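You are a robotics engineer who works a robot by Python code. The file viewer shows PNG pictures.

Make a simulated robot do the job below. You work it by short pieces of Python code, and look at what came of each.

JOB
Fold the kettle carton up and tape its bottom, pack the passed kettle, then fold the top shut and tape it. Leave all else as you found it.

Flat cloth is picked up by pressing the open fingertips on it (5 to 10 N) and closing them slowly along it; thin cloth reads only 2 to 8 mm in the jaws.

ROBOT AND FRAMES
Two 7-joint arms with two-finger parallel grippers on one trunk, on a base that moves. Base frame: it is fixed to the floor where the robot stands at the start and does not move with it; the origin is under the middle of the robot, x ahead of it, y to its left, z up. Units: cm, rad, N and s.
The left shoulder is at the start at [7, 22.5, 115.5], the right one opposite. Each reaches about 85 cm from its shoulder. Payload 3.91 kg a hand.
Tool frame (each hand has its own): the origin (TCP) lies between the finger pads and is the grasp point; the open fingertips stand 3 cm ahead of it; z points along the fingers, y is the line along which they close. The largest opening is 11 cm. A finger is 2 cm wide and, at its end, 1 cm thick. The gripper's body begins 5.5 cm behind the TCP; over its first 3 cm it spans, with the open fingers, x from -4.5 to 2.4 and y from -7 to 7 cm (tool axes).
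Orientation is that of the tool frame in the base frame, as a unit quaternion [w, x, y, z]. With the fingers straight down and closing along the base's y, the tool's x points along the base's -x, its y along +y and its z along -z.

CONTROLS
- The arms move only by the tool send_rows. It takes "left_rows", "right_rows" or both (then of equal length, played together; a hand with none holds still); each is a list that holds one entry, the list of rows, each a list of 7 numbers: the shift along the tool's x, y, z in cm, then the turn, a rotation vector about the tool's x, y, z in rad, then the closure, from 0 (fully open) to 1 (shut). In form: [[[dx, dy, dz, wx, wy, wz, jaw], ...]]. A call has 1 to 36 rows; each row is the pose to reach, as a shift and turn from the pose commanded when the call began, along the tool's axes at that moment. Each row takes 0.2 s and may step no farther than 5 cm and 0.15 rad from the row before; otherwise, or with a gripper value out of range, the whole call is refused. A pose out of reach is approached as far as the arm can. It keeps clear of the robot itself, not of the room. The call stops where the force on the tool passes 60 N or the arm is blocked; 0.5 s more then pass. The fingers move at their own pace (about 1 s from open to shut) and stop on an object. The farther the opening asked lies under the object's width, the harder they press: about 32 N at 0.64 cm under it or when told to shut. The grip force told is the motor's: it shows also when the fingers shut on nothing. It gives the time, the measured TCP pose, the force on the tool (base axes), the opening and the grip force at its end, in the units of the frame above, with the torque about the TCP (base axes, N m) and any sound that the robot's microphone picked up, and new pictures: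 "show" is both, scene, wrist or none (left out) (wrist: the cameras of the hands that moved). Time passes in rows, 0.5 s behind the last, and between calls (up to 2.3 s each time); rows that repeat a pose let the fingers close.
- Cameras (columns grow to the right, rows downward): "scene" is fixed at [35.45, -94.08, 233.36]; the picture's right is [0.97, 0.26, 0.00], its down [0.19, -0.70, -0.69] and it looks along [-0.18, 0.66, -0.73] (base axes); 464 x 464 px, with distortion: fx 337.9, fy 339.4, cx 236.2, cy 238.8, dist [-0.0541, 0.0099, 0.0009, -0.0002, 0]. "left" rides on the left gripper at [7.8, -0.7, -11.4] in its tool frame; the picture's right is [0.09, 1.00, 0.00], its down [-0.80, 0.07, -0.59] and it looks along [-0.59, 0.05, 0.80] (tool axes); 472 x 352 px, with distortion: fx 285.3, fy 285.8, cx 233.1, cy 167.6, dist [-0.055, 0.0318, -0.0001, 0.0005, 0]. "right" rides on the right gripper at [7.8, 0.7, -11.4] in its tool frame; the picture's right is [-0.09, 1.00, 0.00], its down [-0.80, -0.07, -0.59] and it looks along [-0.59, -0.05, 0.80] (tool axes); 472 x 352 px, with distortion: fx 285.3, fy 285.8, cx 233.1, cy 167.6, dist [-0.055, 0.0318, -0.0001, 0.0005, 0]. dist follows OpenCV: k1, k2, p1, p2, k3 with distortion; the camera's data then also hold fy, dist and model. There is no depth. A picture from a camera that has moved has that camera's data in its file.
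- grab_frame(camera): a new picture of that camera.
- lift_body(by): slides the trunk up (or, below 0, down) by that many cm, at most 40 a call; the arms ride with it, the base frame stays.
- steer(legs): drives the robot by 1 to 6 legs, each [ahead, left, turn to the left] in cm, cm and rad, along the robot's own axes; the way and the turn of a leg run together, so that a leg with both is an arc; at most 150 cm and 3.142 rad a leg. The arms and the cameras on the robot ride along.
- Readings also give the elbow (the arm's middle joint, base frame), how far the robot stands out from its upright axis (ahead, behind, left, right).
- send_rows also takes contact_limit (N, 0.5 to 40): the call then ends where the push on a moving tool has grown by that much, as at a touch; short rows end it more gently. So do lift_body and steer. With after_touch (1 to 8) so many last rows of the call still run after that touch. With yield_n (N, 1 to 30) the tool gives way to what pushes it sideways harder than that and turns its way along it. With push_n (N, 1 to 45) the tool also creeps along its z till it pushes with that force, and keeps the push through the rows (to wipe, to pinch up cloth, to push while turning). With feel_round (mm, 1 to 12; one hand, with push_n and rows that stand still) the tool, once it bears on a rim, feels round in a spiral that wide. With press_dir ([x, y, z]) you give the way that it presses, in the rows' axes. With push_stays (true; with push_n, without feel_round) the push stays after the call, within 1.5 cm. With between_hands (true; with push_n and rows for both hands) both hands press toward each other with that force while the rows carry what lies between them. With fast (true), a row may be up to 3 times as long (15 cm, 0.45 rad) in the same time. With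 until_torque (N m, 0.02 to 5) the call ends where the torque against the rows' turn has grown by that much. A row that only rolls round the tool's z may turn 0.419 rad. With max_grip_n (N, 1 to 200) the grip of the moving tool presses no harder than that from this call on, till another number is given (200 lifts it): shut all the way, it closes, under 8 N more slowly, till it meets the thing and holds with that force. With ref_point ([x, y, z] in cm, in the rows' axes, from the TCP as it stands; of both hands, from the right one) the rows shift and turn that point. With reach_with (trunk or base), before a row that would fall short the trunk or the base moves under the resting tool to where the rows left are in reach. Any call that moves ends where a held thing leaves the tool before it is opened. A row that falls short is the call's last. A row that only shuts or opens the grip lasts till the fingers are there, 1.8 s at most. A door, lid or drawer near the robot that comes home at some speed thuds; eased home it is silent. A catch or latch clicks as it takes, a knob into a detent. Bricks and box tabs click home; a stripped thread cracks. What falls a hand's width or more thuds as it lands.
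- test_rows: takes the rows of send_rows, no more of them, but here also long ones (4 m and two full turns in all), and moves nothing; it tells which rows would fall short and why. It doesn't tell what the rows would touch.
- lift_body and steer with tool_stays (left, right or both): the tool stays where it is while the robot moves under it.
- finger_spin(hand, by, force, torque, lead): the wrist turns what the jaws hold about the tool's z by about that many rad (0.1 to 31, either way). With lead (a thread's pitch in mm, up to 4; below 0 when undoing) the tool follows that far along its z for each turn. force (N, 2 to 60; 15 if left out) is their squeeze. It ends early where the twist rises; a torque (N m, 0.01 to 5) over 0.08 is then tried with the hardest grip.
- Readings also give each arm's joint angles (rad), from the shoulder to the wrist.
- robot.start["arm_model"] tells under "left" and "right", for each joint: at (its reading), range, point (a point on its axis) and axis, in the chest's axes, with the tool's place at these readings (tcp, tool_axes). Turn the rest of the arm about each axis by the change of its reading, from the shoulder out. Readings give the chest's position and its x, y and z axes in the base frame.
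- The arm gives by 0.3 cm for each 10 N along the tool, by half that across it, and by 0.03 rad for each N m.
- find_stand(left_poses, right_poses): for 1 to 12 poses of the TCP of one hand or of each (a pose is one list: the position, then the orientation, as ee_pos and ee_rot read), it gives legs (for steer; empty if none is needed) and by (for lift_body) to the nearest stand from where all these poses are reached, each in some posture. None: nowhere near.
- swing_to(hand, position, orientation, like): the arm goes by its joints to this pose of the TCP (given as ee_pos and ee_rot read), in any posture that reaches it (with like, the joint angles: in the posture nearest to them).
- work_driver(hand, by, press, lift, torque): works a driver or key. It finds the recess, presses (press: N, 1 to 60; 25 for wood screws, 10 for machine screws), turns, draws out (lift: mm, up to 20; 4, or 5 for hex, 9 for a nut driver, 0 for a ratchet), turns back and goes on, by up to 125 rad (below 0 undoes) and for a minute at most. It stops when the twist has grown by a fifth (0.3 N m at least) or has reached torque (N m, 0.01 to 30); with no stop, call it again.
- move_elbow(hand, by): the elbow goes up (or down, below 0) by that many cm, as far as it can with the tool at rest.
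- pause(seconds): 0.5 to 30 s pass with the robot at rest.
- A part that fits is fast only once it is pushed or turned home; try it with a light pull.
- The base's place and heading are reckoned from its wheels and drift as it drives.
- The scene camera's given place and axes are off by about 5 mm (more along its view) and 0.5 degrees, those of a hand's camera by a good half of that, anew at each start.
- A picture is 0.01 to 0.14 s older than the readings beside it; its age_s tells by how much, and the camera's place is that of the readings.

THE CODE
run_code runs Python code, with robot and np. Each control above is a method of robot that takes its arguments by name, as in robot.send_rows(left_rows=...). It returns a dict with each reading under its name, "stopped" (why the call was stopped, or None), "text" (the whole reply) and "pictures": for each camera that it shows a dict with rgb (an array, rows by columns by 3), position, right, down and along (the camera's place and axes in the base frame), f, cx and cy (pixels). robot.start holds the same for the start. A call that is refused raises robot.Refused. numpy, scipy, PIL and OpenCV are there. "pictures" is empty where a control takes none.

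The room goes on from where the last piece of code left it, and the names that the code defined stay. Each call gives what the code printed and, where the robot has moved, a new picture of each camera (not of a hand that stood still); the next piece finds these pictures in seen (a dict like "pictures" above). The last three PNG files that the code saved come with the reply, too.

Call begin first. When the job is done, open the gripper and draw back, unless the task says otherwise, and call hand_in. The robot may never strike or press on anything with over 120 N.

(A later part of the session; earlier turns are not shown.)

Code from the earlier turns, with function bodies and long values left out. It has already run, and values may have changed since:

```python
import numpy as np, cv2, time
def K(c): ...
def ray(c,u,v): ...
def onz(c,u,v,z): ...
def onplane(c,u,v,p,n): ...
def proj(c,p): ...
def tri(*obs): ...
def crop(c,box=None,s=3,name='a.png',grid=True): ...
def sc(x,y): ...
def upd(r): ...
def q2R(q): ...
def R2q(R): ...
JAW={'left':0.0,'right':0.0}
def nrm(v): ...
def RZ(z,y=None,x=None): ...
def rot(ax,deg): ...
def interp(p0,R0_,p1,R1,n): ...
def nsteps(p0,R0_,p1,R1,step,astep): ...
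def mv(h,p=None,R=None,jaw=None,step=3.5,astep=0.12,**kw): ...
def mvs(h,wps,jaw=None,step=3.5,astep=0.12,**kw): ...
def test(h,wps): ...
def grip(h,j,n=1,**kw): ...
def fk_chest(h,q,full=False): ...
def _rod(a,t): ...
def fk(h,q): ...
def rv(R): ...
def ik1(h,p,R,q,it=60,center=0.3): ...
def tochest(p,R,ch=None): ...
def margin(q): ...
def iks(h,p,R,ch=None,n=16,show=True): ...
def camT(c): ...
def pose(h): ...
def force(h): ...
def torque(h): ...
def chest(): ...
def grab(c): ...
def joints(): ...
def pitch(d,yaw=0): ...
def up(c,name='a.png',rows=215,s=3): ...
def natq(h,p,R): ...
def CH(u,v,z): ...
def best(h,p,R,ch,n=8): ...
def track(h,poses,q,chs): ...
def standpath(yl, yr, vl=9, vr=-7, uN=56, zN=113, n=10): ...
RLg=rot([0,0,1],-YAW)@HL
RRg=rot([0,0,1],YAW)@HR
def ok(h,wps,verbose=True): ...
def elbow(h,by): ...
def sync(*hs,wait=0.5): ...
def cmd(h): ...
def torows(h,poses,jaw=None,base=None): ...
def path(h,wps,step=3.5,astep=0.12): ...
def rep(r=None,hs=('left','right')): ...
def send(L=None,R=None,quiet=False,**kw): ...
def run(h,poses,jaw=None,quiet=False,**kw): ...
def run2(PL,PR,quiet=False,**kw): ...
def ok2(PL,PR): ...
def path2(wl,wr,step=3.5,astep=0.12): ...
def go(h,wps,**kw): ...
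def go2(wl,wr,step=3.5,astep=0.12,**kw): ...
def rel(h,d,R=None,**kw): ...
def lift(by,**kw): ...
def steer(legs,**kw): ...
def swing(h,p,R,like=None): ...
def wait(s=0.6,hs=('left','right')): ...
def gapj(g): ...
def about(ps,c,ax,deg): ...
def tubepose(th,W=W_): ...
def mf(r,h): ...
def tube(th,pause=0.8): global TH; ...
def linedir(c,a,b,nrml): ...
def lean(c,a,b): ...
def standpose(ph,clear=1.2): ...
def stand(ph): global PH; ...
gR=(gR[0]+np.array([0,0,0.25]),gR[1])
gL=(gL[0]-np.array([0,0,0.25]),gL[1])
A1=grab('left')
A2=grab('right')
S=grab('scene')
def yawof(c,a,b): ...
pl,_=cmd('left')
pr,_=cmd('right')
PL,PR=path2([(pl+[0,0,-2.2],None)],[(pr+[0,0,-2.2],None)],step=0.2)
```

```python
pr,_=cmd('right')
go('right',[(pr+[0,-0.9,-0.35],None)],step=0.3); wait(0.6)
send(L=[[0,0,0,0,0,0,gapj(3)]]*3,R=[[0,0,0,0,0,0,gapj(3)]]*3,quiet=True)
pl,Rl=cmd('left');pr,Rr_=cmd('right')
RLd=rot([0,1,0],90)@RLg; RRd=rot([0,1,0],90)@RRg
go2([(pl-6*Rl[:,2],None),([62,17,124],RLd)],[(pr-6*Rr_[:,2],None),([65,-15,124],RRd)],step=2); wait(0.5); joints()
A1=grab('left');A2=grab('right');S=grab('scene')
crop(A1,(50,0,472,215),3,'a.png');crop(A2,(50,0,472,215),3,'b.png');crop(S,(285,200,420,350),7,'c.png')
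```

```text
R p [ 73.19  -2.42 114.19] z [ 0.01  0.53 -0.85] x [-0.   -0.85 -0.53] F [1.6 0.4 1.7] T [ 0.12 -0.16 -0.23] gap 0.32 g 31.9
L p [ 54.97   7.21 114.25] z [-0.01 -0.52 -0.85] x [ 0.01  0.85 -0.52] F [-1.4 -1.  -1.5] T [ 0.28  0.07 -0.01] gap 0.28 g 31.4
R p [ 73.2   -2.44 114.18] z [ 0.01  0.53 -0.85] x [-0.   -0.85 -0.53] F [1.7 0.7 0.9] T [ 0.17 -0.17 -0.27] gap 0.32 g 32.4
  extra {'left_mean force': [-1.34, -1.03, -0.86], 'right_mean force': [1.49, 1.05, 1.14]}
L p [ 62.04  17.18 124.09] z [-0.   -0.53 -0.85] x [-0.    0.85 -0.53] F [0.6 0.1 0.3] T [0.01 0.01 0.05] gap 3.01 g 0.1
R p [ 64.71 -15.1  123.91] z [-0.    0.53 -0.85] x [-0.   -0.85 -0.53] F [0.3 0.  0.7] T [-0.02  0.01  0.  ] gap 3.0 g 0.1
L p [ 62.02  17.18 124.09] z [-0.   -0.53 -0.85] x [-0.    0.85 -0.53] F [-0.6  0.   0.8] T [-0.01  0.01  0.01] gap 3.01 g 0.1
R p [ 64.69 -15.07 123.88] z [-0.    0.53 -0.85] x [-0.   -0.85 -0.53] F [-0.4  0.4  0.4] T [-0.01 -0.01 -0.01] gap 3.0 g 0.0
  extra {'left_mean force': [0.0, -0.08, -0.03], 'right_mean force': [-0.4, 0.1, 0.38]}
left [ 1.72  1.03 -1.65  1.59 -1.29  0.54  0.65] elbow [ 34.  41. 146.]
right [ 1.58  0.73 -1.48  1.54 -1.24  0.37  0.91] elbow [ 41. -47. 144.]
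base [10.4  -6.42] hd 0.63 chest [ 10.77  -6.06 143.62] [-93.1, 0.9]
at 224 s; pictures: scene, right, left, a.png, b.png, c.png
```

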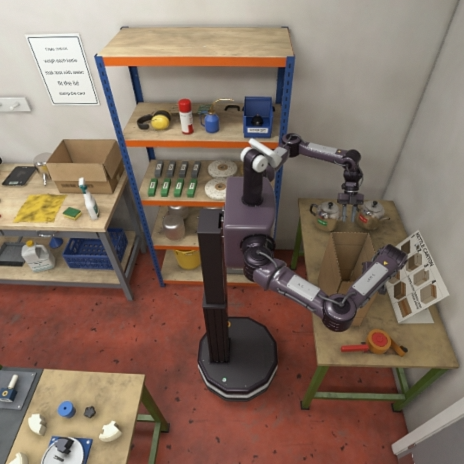

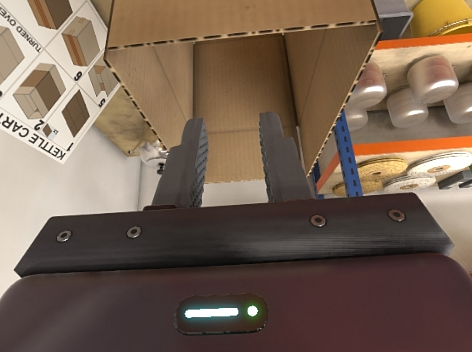

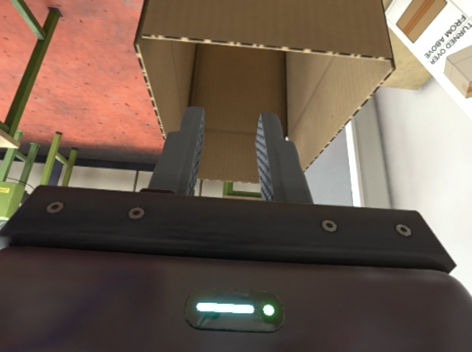

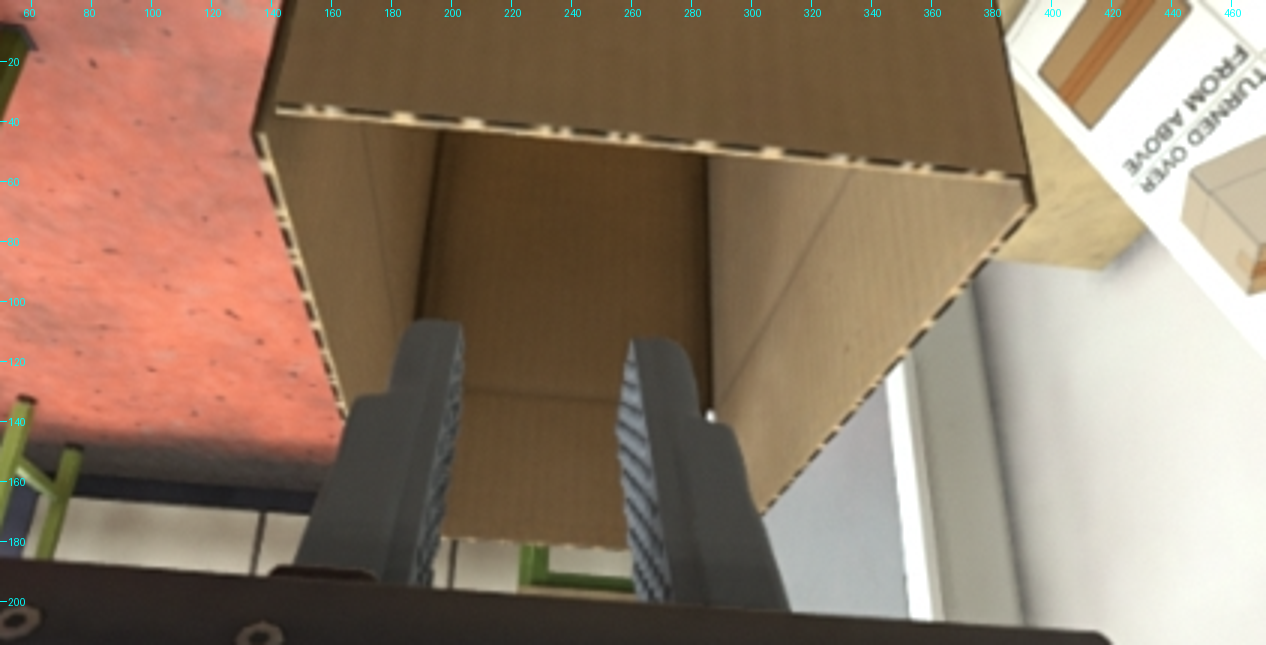

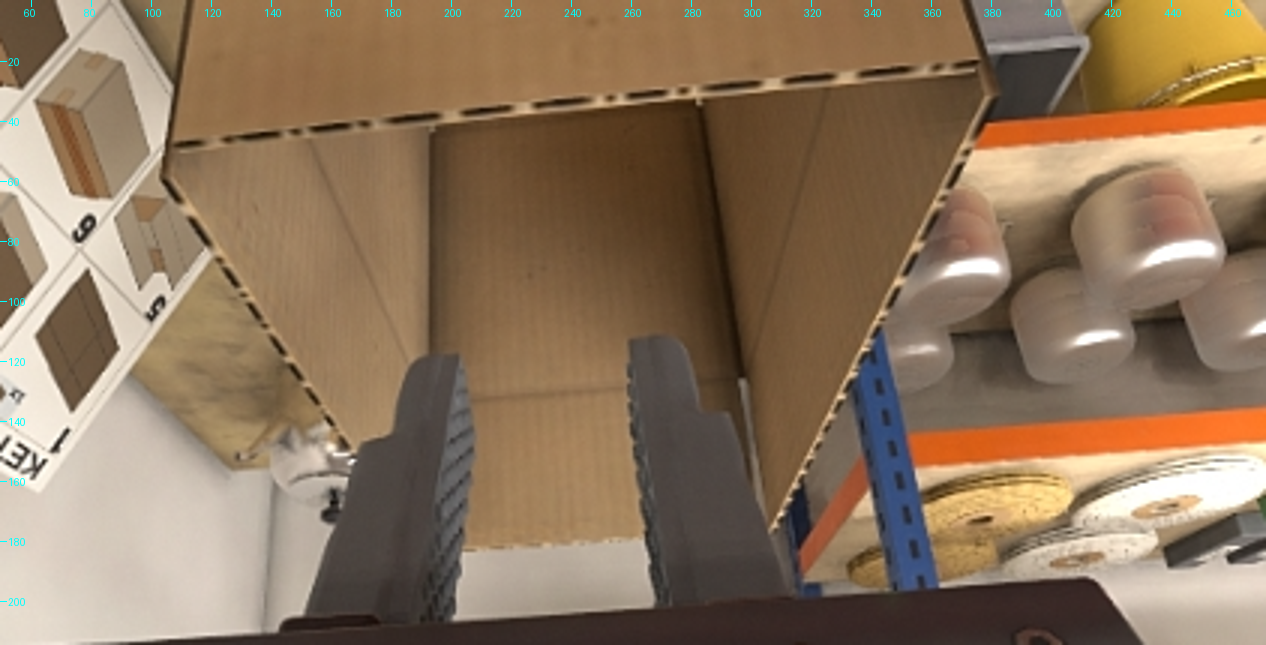

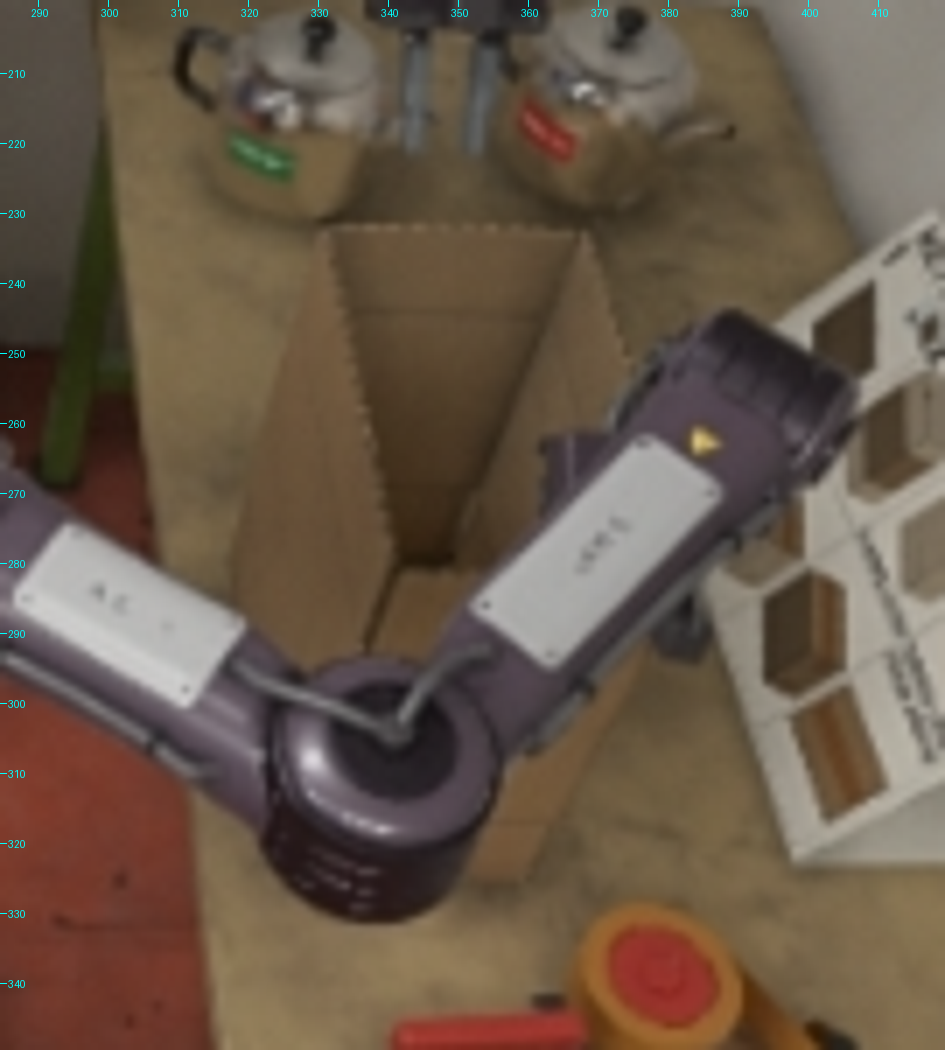

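```python
for z in (115.0,115.4):
    print(z)
    print(' L: short',onz(A1,141.5,35.5,z),onz(A1,391,59,z),' near long',onz(A1,136,44,z),onz(A1,164,138,z),' far long',onz(A1,393,68,z),onz(A1,304,170,z),'far short edge',onz(A1,228,181,z))
    print(' R: short',onz(A2,107,48,z),onz(A2,375,21.5,z),' far long',onz(A2,104.5,59,z),onz(A2,167,149,z),' near long',onz(A2,380,32,z),onz(A2,307,176,z),'far short edge',onz(A2,234,181,z))
print('crease R wall from L',onplane(A1,230,131,[0,-13.7,0],[0,1,0]),'crease L wall from R',onplane(A2,232,131,[0,15.2,0],[0,1,0]))
```

```text
115.0
 L: short [ 55.53  15.23 115.  ] [ 72.56  15.27 115.  ]  near long [ 54.98  14.44 115.  ] [ 54.82   0.43 115.  ]  far long [ 73.2   14.46 115.  ] [ 72.99  -6.11 115.  ] far short edge [ 62.87 -12.99 115.  ]
 R: short [ 72.71 -14.22 115.  ] [ 55.57 -14.32 115.  ]  far long [ 73.35 -13.3  115.  ] [ 73.22   1.22 115.  ]  near long [ 54.92 -13.43 115.  ] [ 55.14  14.09 115.  ] far short edge [ 66.4   14.06 115.  ]
115.4
 L: short [ 55.69  15.63 115.4 ] [ 72.25  15.67 115.4 ]  near long [ 55.16  14.86 115.4 ] [ 55.     1.23 115.4 ]  far long [ 72.88  14.87 115.4 ] [ 72.67  -5.13 115.4 ] far short edge [ 62.83 -11.83 115.4 ]
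 R: short [ 72.47 -14.6  115.4 ] [ 55.81 -14.69 115.4 ]  far long [ 73.09 -13.7  115.4 ] [ 72.96   0.41 115.4 ]  near long [ 55.17 -13.83 115.4 ] [ 55.39  12.93 115.4 ] far short edge [ 66.34  12.9  115.4 ]
crease R wall from L [ 62.75 -13.7  105.66] crease L wall from R [ 66.38  15.2  105.57]
at 224 s; pictures: none, as the robot has not moved
```

```python
def tiltR(h,deg):   # fingers down, leaning inward by deg, y along u, camera outboard
    s=1 if h=='left' else -1; a=np.radians(deg)
    return RZ([0,-s*np.sin(a),-np.cos(a)],x=[0,s*np.cos(a),-np.sin(a)])
def shortpose(h,al,hv,hz,uc,r=6.3,tilt=32,gapn=0.2):
    s=1 if h=='left' else -1; a=np.radians(al); R=tiltR(h,tilt)
    n=np.array([0,s*np.cos(a),np.sin(a)]); d=np.array([0,-s*np.sin(a),np.cos(a)])
    c=np.array([uc,hv,hz])+r*d+(gapn+abs(R[:,0]@n))*n
    return (c-3*R[:,2],R)
BX=dict(uc=64.1,vl=14.9,vr=-13.9,hz=105.7)
def sp(h,al):
    tl=32 if al<70 else 32-(al-70)*0.2
    return shortpose(h,al,BX['vl'] if h=='left' else BX['vr'],BX['hz'],BX['uc'],tilt=tl)
JAW['left']=JAW['right']=1.0
a,b=sp('left',-20),sp('right',-20)
go2([(a[0]+[0,0,6],a[1]),a],[(b[0]+[0,0,6],b[1]),b],step=2.5,quiet=True)
AL=-20
def shorts(al,dpr=5,pause=0.8):
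    global AL
    als=np.linspace(AL,al,int(np.ceil(abs(al-AL)/dpr))+1)[1:]
    PL=[sp('left',t) for t in als];PR=[sp('right',t) for t in als]
    if not ok2(PL,PR): raise RuntimeError('reach')
    r=run2(PL,PR,quiet=True); AL=al
    if r.get('stopped') or r['short']: raise RuntimeError('stop')
    r=upd(robot.pause(seconds=pause)); fl,fr=mf(r,'left'),mf(r,'right'); print(al,'FL',fl,'FR',fr)
    return max(np.linalg.norm(fl),np.linalg.norm(fr))
for al in (5,25,50,75,90):
    if shorts(al)>8: break
joints()
```

```text
5 FL [ 0.11  1.75 -0.45] FR [-0.12 -2.21  0.38]
25 FL [ 0.    4.69 -0.37] FR [ 0.08 -4.72 -0.6 ]
50 FL [0.07 4.12 1.23] FR [ 0.35 -3.55  1.6 ]
75 FL [0.41 3.29 3.5 ] FR [ 0.35 -3.68  3.37]
90 FL [0.01 1.88 3.22] FR [ 0.32 -2.04  3.36]
left [ 1.45  0.79 -1.72  1.46 -1.02  0.32  0.7 ] elbow [ 39.  37. 141.]
right [ 1.35  0.54 -1.58  1.42 -1.04  0.15  0.88] elbow [ 44. -42. 138.]
base [10.4  -6.42] hd 0.74 chest [ 10.7   -6.05 143.45] [-93.1, 0.9]
at 237 s; pictures: scene, right, left
```

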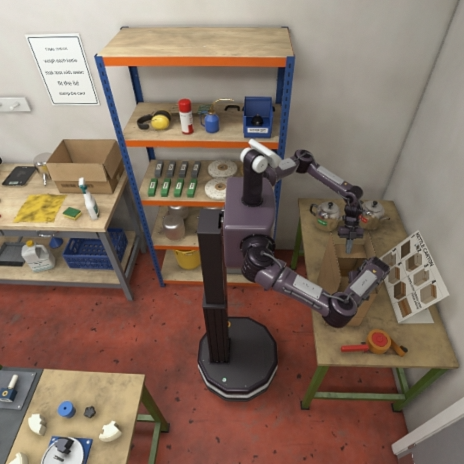

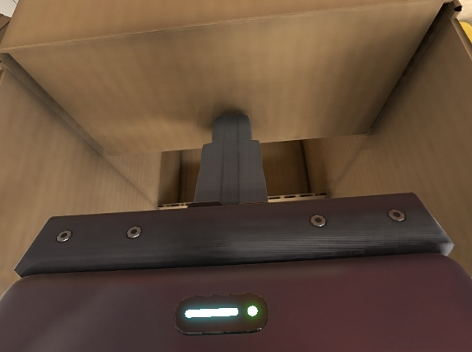

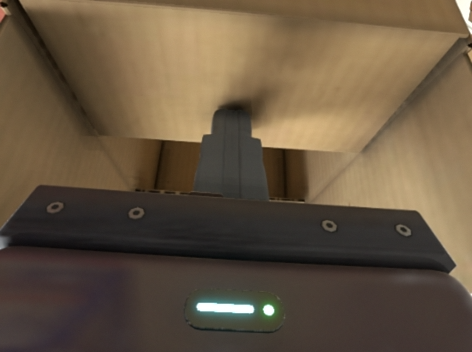

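```python
for al in (105,118,126):
    if shorts(al,pause=1.0)>9: break
else:
    wait(3)
    for al in (110,100,90,80,65): shorts(al)
A1=grab('left');A2=grab('right')
crop(A1,(0,0,472,215),3,'a.png');crop(A2,(0,0,472,215),3,'b.png')
```

```text
105 FL [0.43 0.89 3.61] FR [-1.09 -0.55  3.45]
118 FL [-0.03 -1.37  2.87] FR [0.15 1.4  2.9 ]
126 FL [ 0.15 -2.12  2.83] FR [-0.13  1.86  2.54]
L p [ 63.94  10.31 105.75] z [ 0.   -0.36 -0.93] x [ 0.01  0.93 -0.36] F [-0.7 -2.   3.6] T [-0.1  -0.02 -0.04] gap 0.0 g 24.9
R p [ 64.    -9.27 105.69] z [-0.    0.36 -0.93] x [ 0.   -0.93 -0.36] F [0.6 1.5 2.2] T [ 0.07 -0.03  0.01] gap 0.01 g 24.4
  extra {'left_mean force': [0.43, -1.78, 2.73], 'right_mean force': [-0.37, 1.79, 2.63]}
110 FL [-0.08 -1.18  0.69] FR [-0.59  0.77  1.21]
100 FL [0.11 0.07 0.74] FR [-0.04  0.56  0.91]
90 FL [ 0.11 -0.42 -0.03] FR [ 0.14  0.11 -0.03]
80 FL [ 0.21  0.07 -0.13] FR [-0.06 -0.04  0.17]
65 FL [ 0.05 -0.09  0.22] FR [ 0.04 -0.13  0.05]
at 256 s; pictures: scene, right, left, a.png, b.png
```

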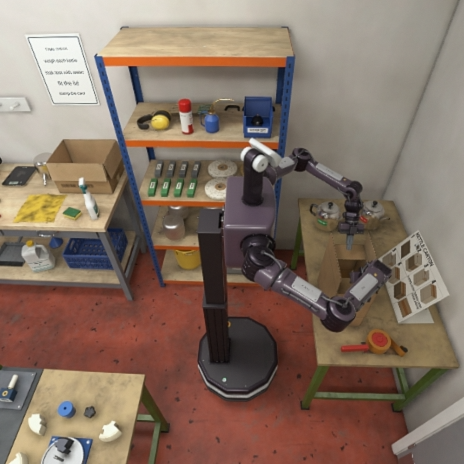

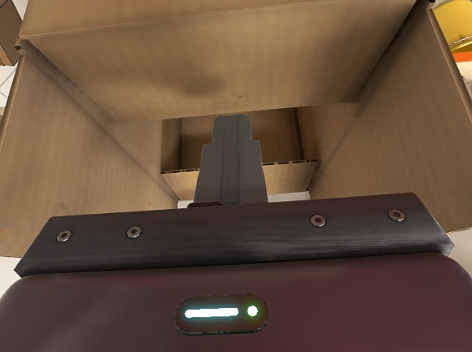

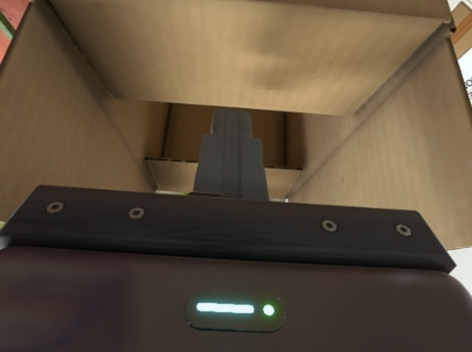

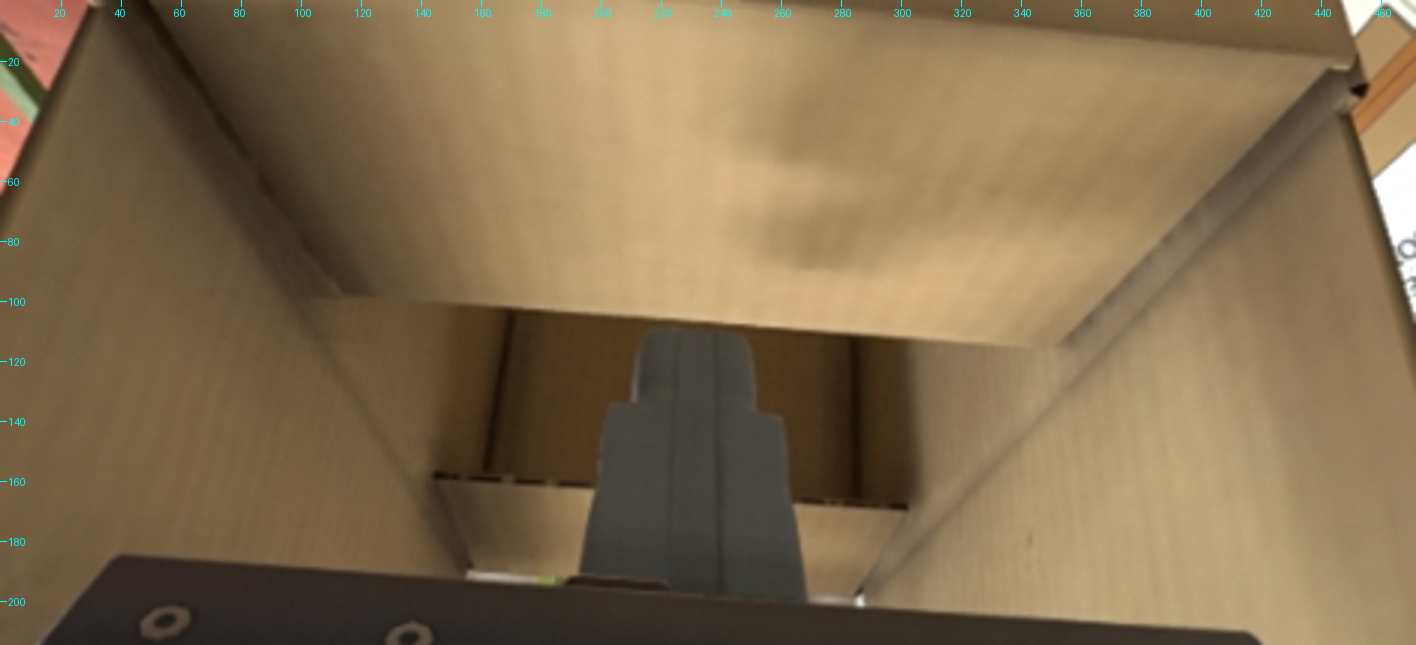

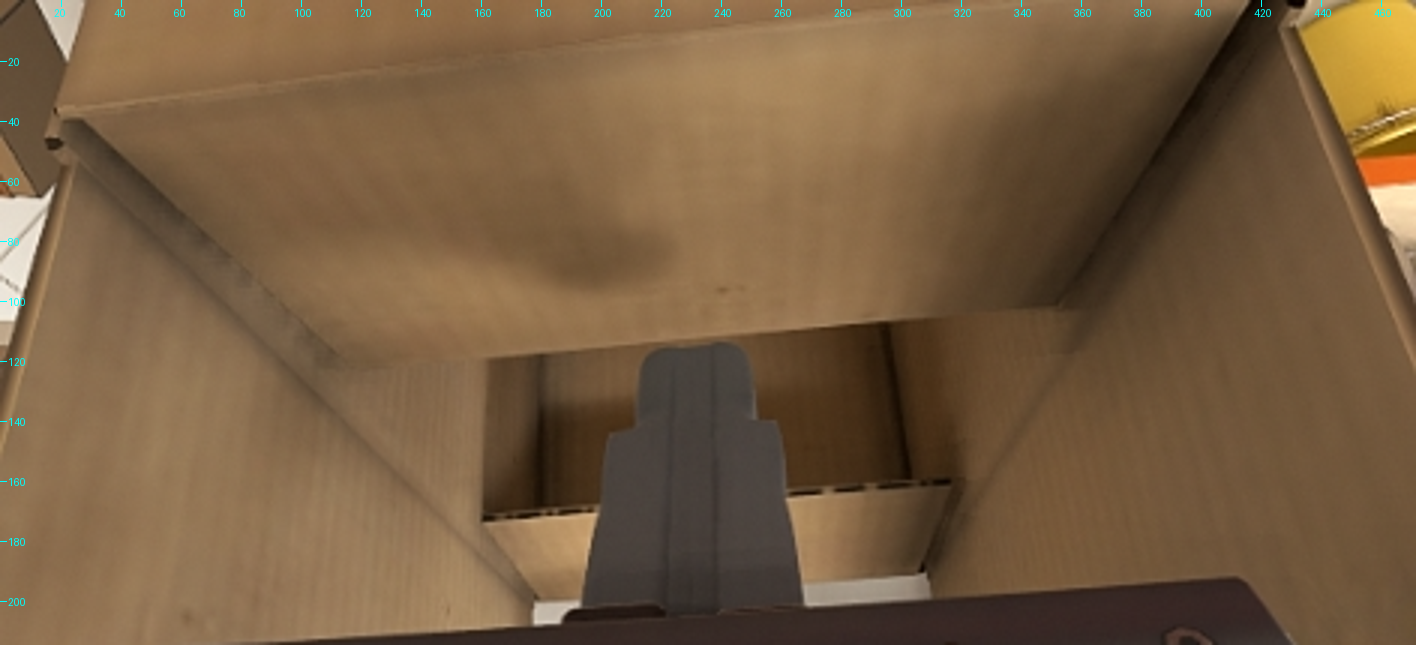

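```python
def longpose(h,al,hu,hz,vt,r=6.5,tilt=36,side=None):
    s=side if side is not None else (-1 if h=='left' else 1)   # -1: near flap, +1: far flap
    a=np.radians(al); R=tiltR(h,tilt)
    n=np.array([s*np.cos(a),0,np.sin(a)]); d=np.array([-s*np.sin(a),0,np.cos(a)])
    c=np.array([hu,vt,hz])+r*d+(0.2+abs(R[:,0]@n)+0.85*abs(R[:,1]@n))*n
    return (c-3*R[:,2],R)
BX.update(un=54.9,uf=73.3,hzl=106.0,vc=0.5)
def lp(h,al): return longpose(h,al,BX['un'] if h=='left' else BX['uf'],BX['hzl'],BX['vc']+(1.2 if h=='left' else -1.2))
go2([([64,12,122],tiltR('left',34))],[([64,-11,122],tiltR('right',34))],step=2.5,quiet=True)
a,b=lp('left',-15),lp('right',-15)
print(a[0],b[0])
PL,PR=path2([([a[0][0],a[0][1],122],a[1]),a],[([b[0][0],b[0][1],122],b[1]),b])
print(ok2(PL+[lp('left',t) for t in range(-5,91,5)],PR+[lp('right',t) for t in range(-5,91,5)]))
```

```text
[ 52.08   3.46 114.4 ] [ 76.12  -2.46 114.4 ]
True
at 258 s; pictures: scene, right, left
```

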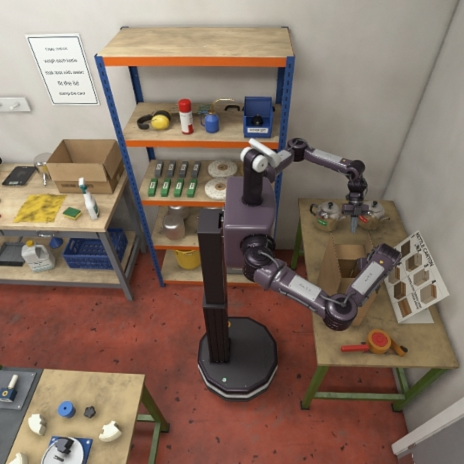

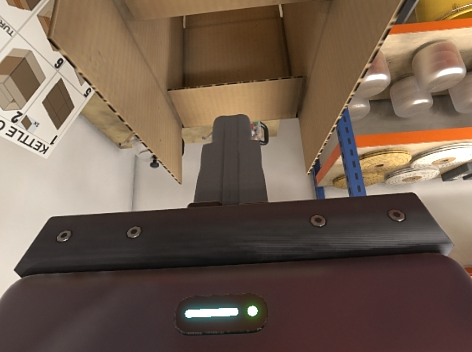

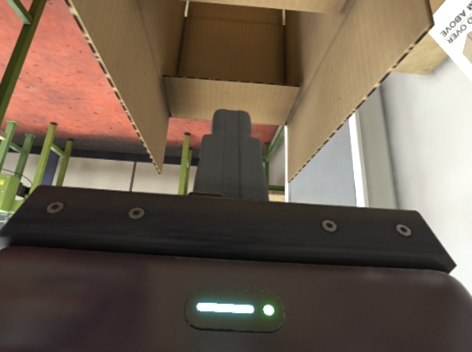

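```python
go2([([a[0][0]-0.5,a[0][1]+2,122],a[1]),(a[0]+[-0.5,0,0],a[1]),a],[([b[0][0]+0.5,b[0][1]-2,122],b[1]),(b[0]+[0.5,0,0],b[1]),b],step=2.5)
AL=-15
def longs(al,dpr=4,pause=0.8):
    global AL
    als=np.linspace(AL,al,int(np.ceil(abs(al-AL)/dpr))+1)[1:]
    PL=[lp('left',t) for t in als];PR=[lp('right',t) for t in als]
    if not ok2(PL,PR): raise RuntimeError('reach')
    r=run2(PL,PR,quiet=True); AL=al
    if r.get('stopped') or r['short']: raise RuntimeError('stop')
    r=upd(robot.pause(seconds=pause)); fl,fr=mf(r,'left'),mf(r,'right'); print(al,'FL',fl,'FR',fr)
    return max(np.linalg.norm(fl),np.linalg.norm(fr))
for al in (0,20,45,65,80):
    if longs(al)>11: break
joints()
```

```text
L p [ 51.92   3.54 114.31] z [-0.   -0.59 -0.81] x [ 0.    0.81 -0.59] F [ 0.   0.1 -0.5] T [-0.01  0.02 -0.03] gap 0.0 g 24.8
R p [ 76.22  -2.56 114.25] z [-0.01  0.59 -0.81] x [-0.   -0.81 -0.59] F [-0.4  0.3 -0.7] T [-0.    0.03  0.01] gap 0.01 g 24.6
0 FL [-1.09 -0.22 -0.3 ] FR [1.41 0.13 1.11]
20 FL [-7.84  2.22 -0.77] FR [ 7.95 -2.19 -1.2 ]
45 FL [-9.03  3.64  0.52] FR [ 9.39 -3.81  0.08]
65 FL [-6.45 -0.1   2.59] FR [ 7.61 -0.55  3.17]
80 FL [-4.72 -0.56  3.88] FR [6.15 0.9  5.15]
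left [ 1.38  0.8  -1.66  1.61 -0.9   0.3   0.83] elbow [ 39.  37. 139.]
right [ 1.32  0.38 -1.52  1.23 -0.97  0.22  0.84] elbow [ 45. -38. 137.]
base [10.4  -6.41] hd 0.63 chest [ 10.71  -6.18 143.59] [-93.1, 0.9]
at 273 s; pictures: scene, right, left
```

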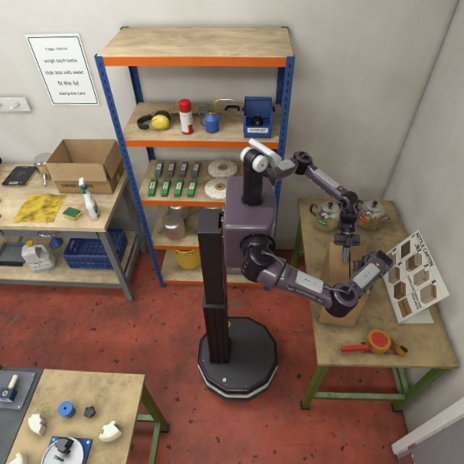

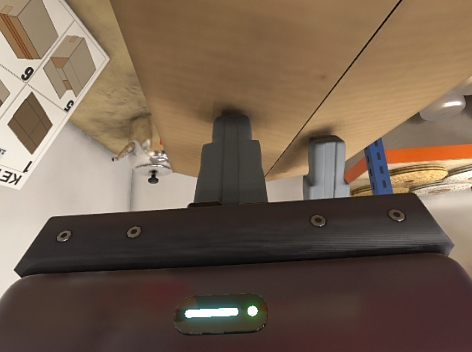

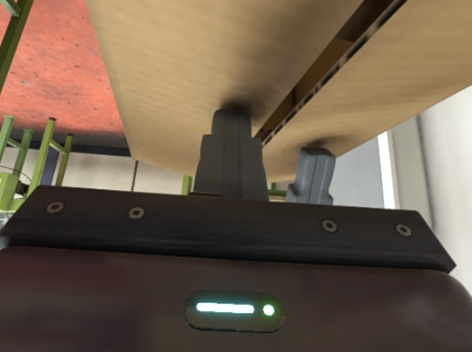

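```python
for al in (86,91,95,99):
    if longs(al,dpr=2)>13: break
A1=grab('left');A2=grab('right')
for i in range(3):
    r=upd(robot.pause(seconds=6)); print(mf(r,'left'),mf(r,'right'))
rep()
crop(A1,(50,0,472,215),3,'a.png');crop(A2,(50,0,472,215),3,'b.png')
```

```text
86 FL [-2.99 -0.2   4.04] FR [4.84 0.56 5.65]
91 FL [-0.86  0.97  3.93] FR [2.45 0.18 5.74]
95 FL [-2.82  1.18 10.5 ] FR [ 3.2  -0.84 11.19]
99 FL [-4.4   2.18 17.88] FR [ 4.42 -1.14 17.38]
[-4.72  2.09 17.76] [ 4.32 -0.97 17.06]
[-4.68  2.01 17.7 ] [ 4.38 -1.07 16.83]
[-4.65  1.86 17.6 ] [ 4.36 -0.98 16.91]
L p [ 61.4    3.48 109.22] z [-0.   -0.59 -0.8 ] x [ 0.01  0.8  -0.59] F [-4.4  2.2 17.8] T [-0.15  0.13 -0.04] gap 0.0 g 24.6
R p [ 66.49  -2.67 109.26] z [ 0.01  0.6  -0.8 ] x [ 0.01 -0.8  -0.6 ] F [ 4.5 -1.  17.1] T [ 0.15 -0.12 -0.05] gap 0.01 g 24.1
at 297 s; pictures: scene, right, left, a.png, b.png
```

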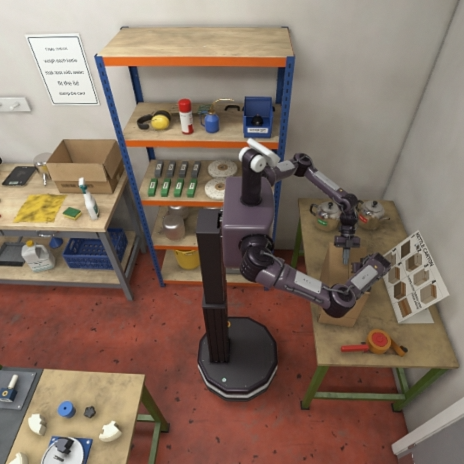

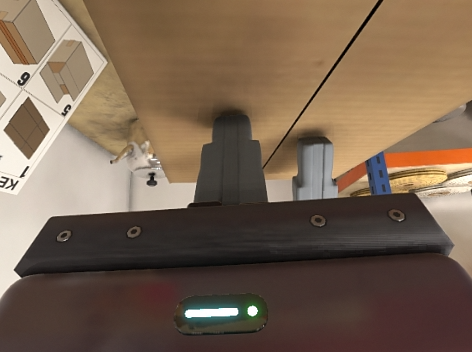

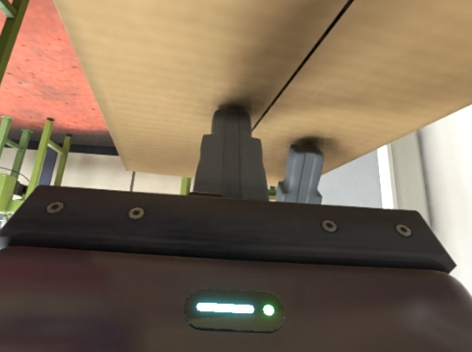

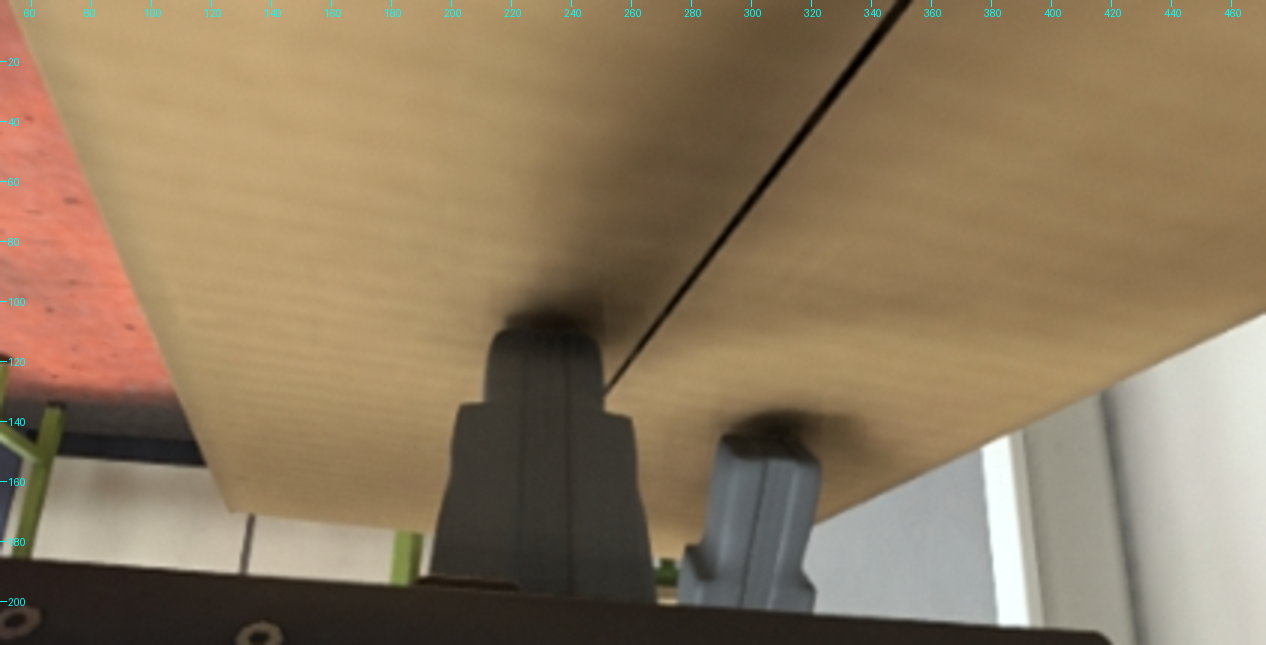

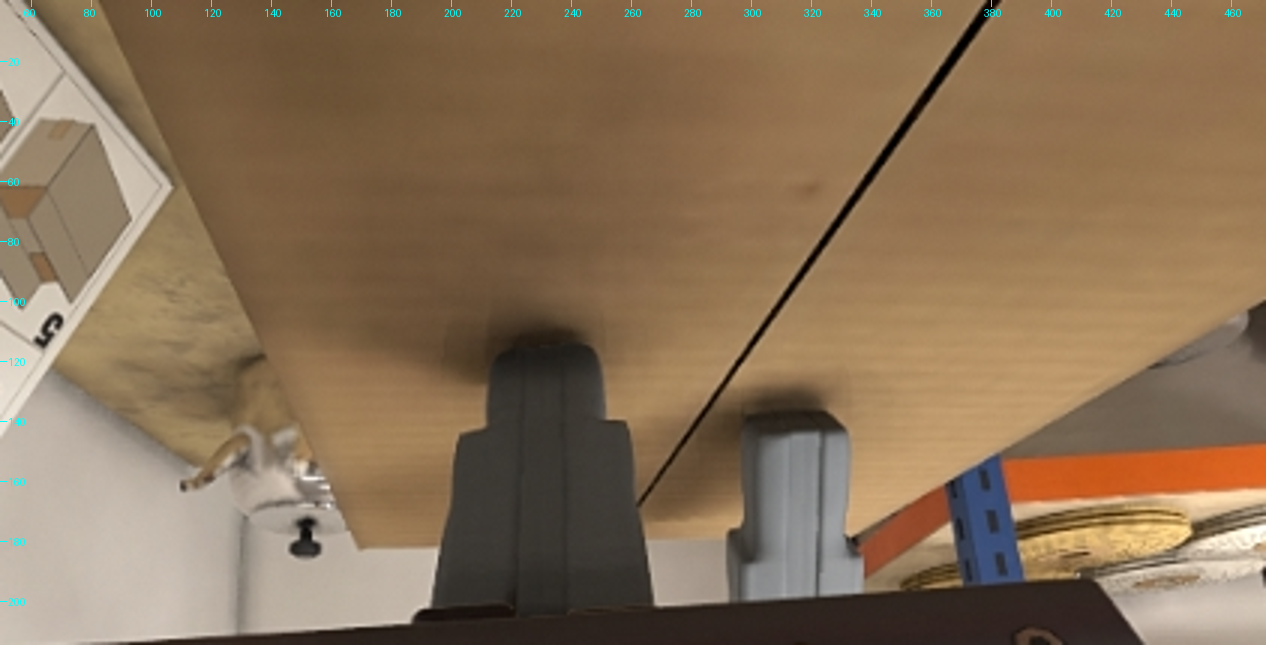

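```python
z=106.25
print('seam L',onz(A1,352,0,z),onz(A1,251.5,130,z),'R',onz(A2,380,0,z),onz(A2,263,167,z))
print('near edge',onz(A1,57,0,z),onz(A1,126,170,z),onz(A2,471,100,z),onz(A2,335,178,z))
print('far edge',onz(A1,471,104,z),onz(A1,322,174,z),onz(A2,84,0,z),onz(A2,169,182,z))
for al in (90,80,70,60,50,40): longs(al)
go2([([59,12,121],tiltR('left',34))],[([66,-11,121],tiltR('right',34))],step=2.5,quiet=True)
A1=grab('left');A2=grab('right')
crop(A1,(50,0,472,215),3,'a.png');crop(A2,(50,0,472,215),3,'b.png')
```

```text
seam L [ 64.21  10.23 106.25] [ 62.41   0.54 106.25] R [ 61.38  -8.4  106.25] [ 64.58   9.48 106.25]
near edge [ 55.08   9.25 106.25] [ 51.45 -10.76 106.25] [ 53.39  -1.08 106.25] [ 56.42  15.51 106.25]
far edge [ 72.39   5.39 106.25] [ 69.88  -7.68 106.25] [ 70.48  -9.41 106.25] [ 74.35  12.91 106.25]
90 FL [ 1.1  -0.21  2.54] FR [ 0.75 -0.81  4.57]
80 FL [0.47 0.42 1.57] FR [-0.88  0.24  1.7 ]
70 FL [-0.87  0.16  0.74] FR [-0.13  0.02  0.03]
60 FL [0.25 0.02 0.34] FR [ 0.25 -0.05 -0.1 ]
50 FL [ 0.35  0.42 -0.04] FR [ 0.03 -0.01  0.24]
40 FL [ 0.11  0.1  -0.15] FR [0.02 0.08 0.31]
at 311 s; pictures: scene, right, left, a.png, b.png
```

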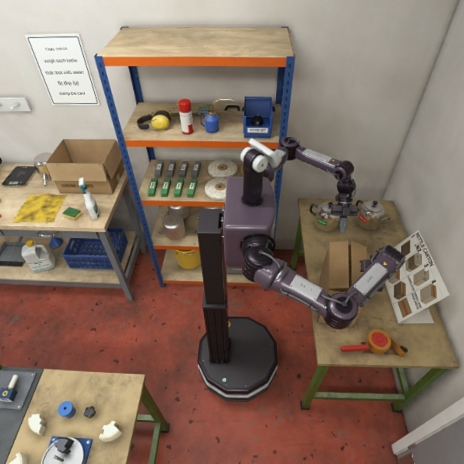

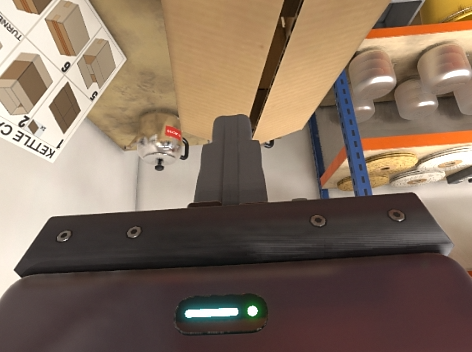

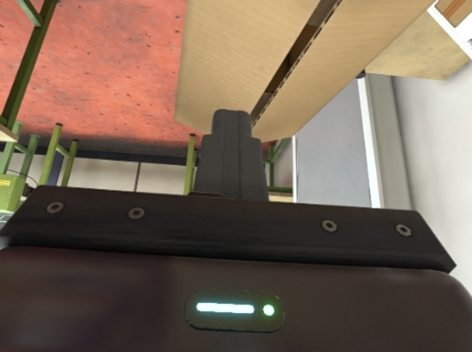

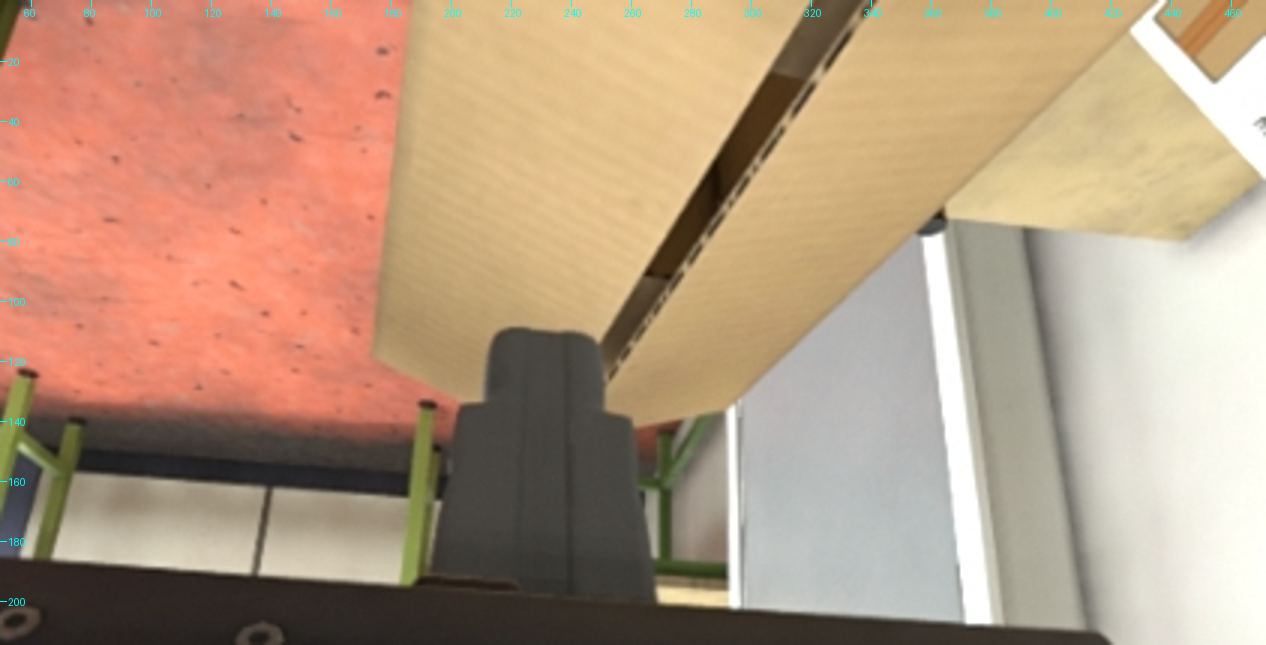

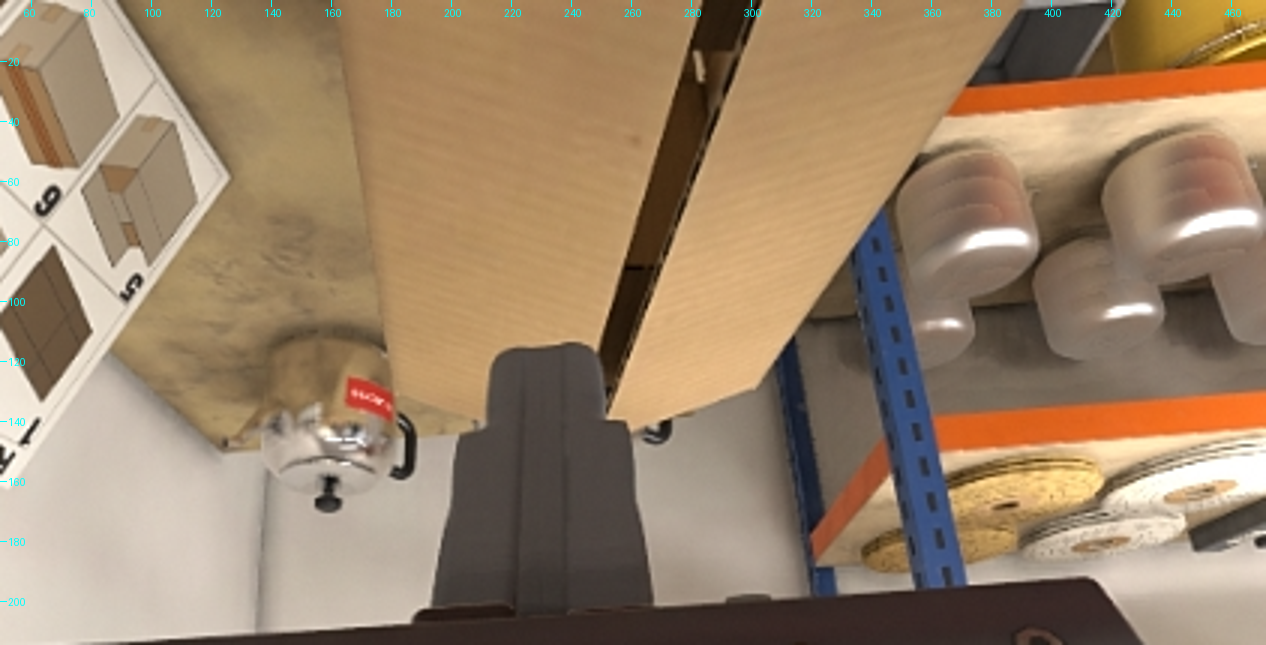

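```python
go('left',[([55,27,128],tiltR('left',40))],quiet=True)
JAW['right']=0.0
go('right',[([60,-27,116],rot([0,0,1],45)@pitch(20)),([63,-29,106],pitch(10))],quiet=True)
lift(-12); joints()
G7=grab('right')
go('right',[([72,-28,93],pitch(8))],quiet=True); wait(0.5,['right'])
G8=grab('right')
crop(G7,(120,0,360,215),5,'a.png');crop(G8,(120,0,360,215),5,'b.png'); joints()
```

```text
L p [ 55.06  27.31 116.19] z [-0.   -0.64 -0.77] x [ 0.    0.77 -0.64] F [ 0.1 -0.2  0.1] T [ 0.   -0.07  0.  ] gap 0.0 g 24.9
R p [ 62.81 -29.25  94.09] z [ 0.17  0.   -0.98] x [-0.98 -0.01 -0.17] F [-0.   0.3 -0.4] T [-0.   -0.01  0.01] gap 11.0 g 0.0
left [ 1.94  1.34 -1.79  1.64 -1.46  0.75  0.37] elbow [ 25.  45. 134.]
right [ 1.25  0.84 -1.49  1.6  -1.28 -0.34  2.27] elbow [ 38. -49. 125.]
base [10.4  -6.42] hd 0.63 chest [ 10.66  -6.05 131.56] [-81.1, 12.9]
R p [ 71.56 -28.03  92.92] z [ 0.14  0.   -0.99] x [-0.99  0.   -0.14] F [ 0.2  0.6 -0.2] T [0.02 0.02 0.01] gap 11.0 g 0.1
  extra {'left_mean force': [-0.03, -0.02, -0.03], 'right_mean force': [0.23, -0.03, 0.04]}
left [ 1.94  1.34 -1.79  1.64 -1.46  0.75  0.37] elbow [ 25.  45. 134.]
right [ 1.3   0.55 -1.49  1.06 -1.27 -0.23  2.05] elbow [ 43. -42. 125.]
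base [10.4  -6.42] hd 0.63 chest [ 10.68  -6.06 131.49] [-81.1, 12.9]
at 320 s; pictures: scene, right, left, a.png, b.png
```

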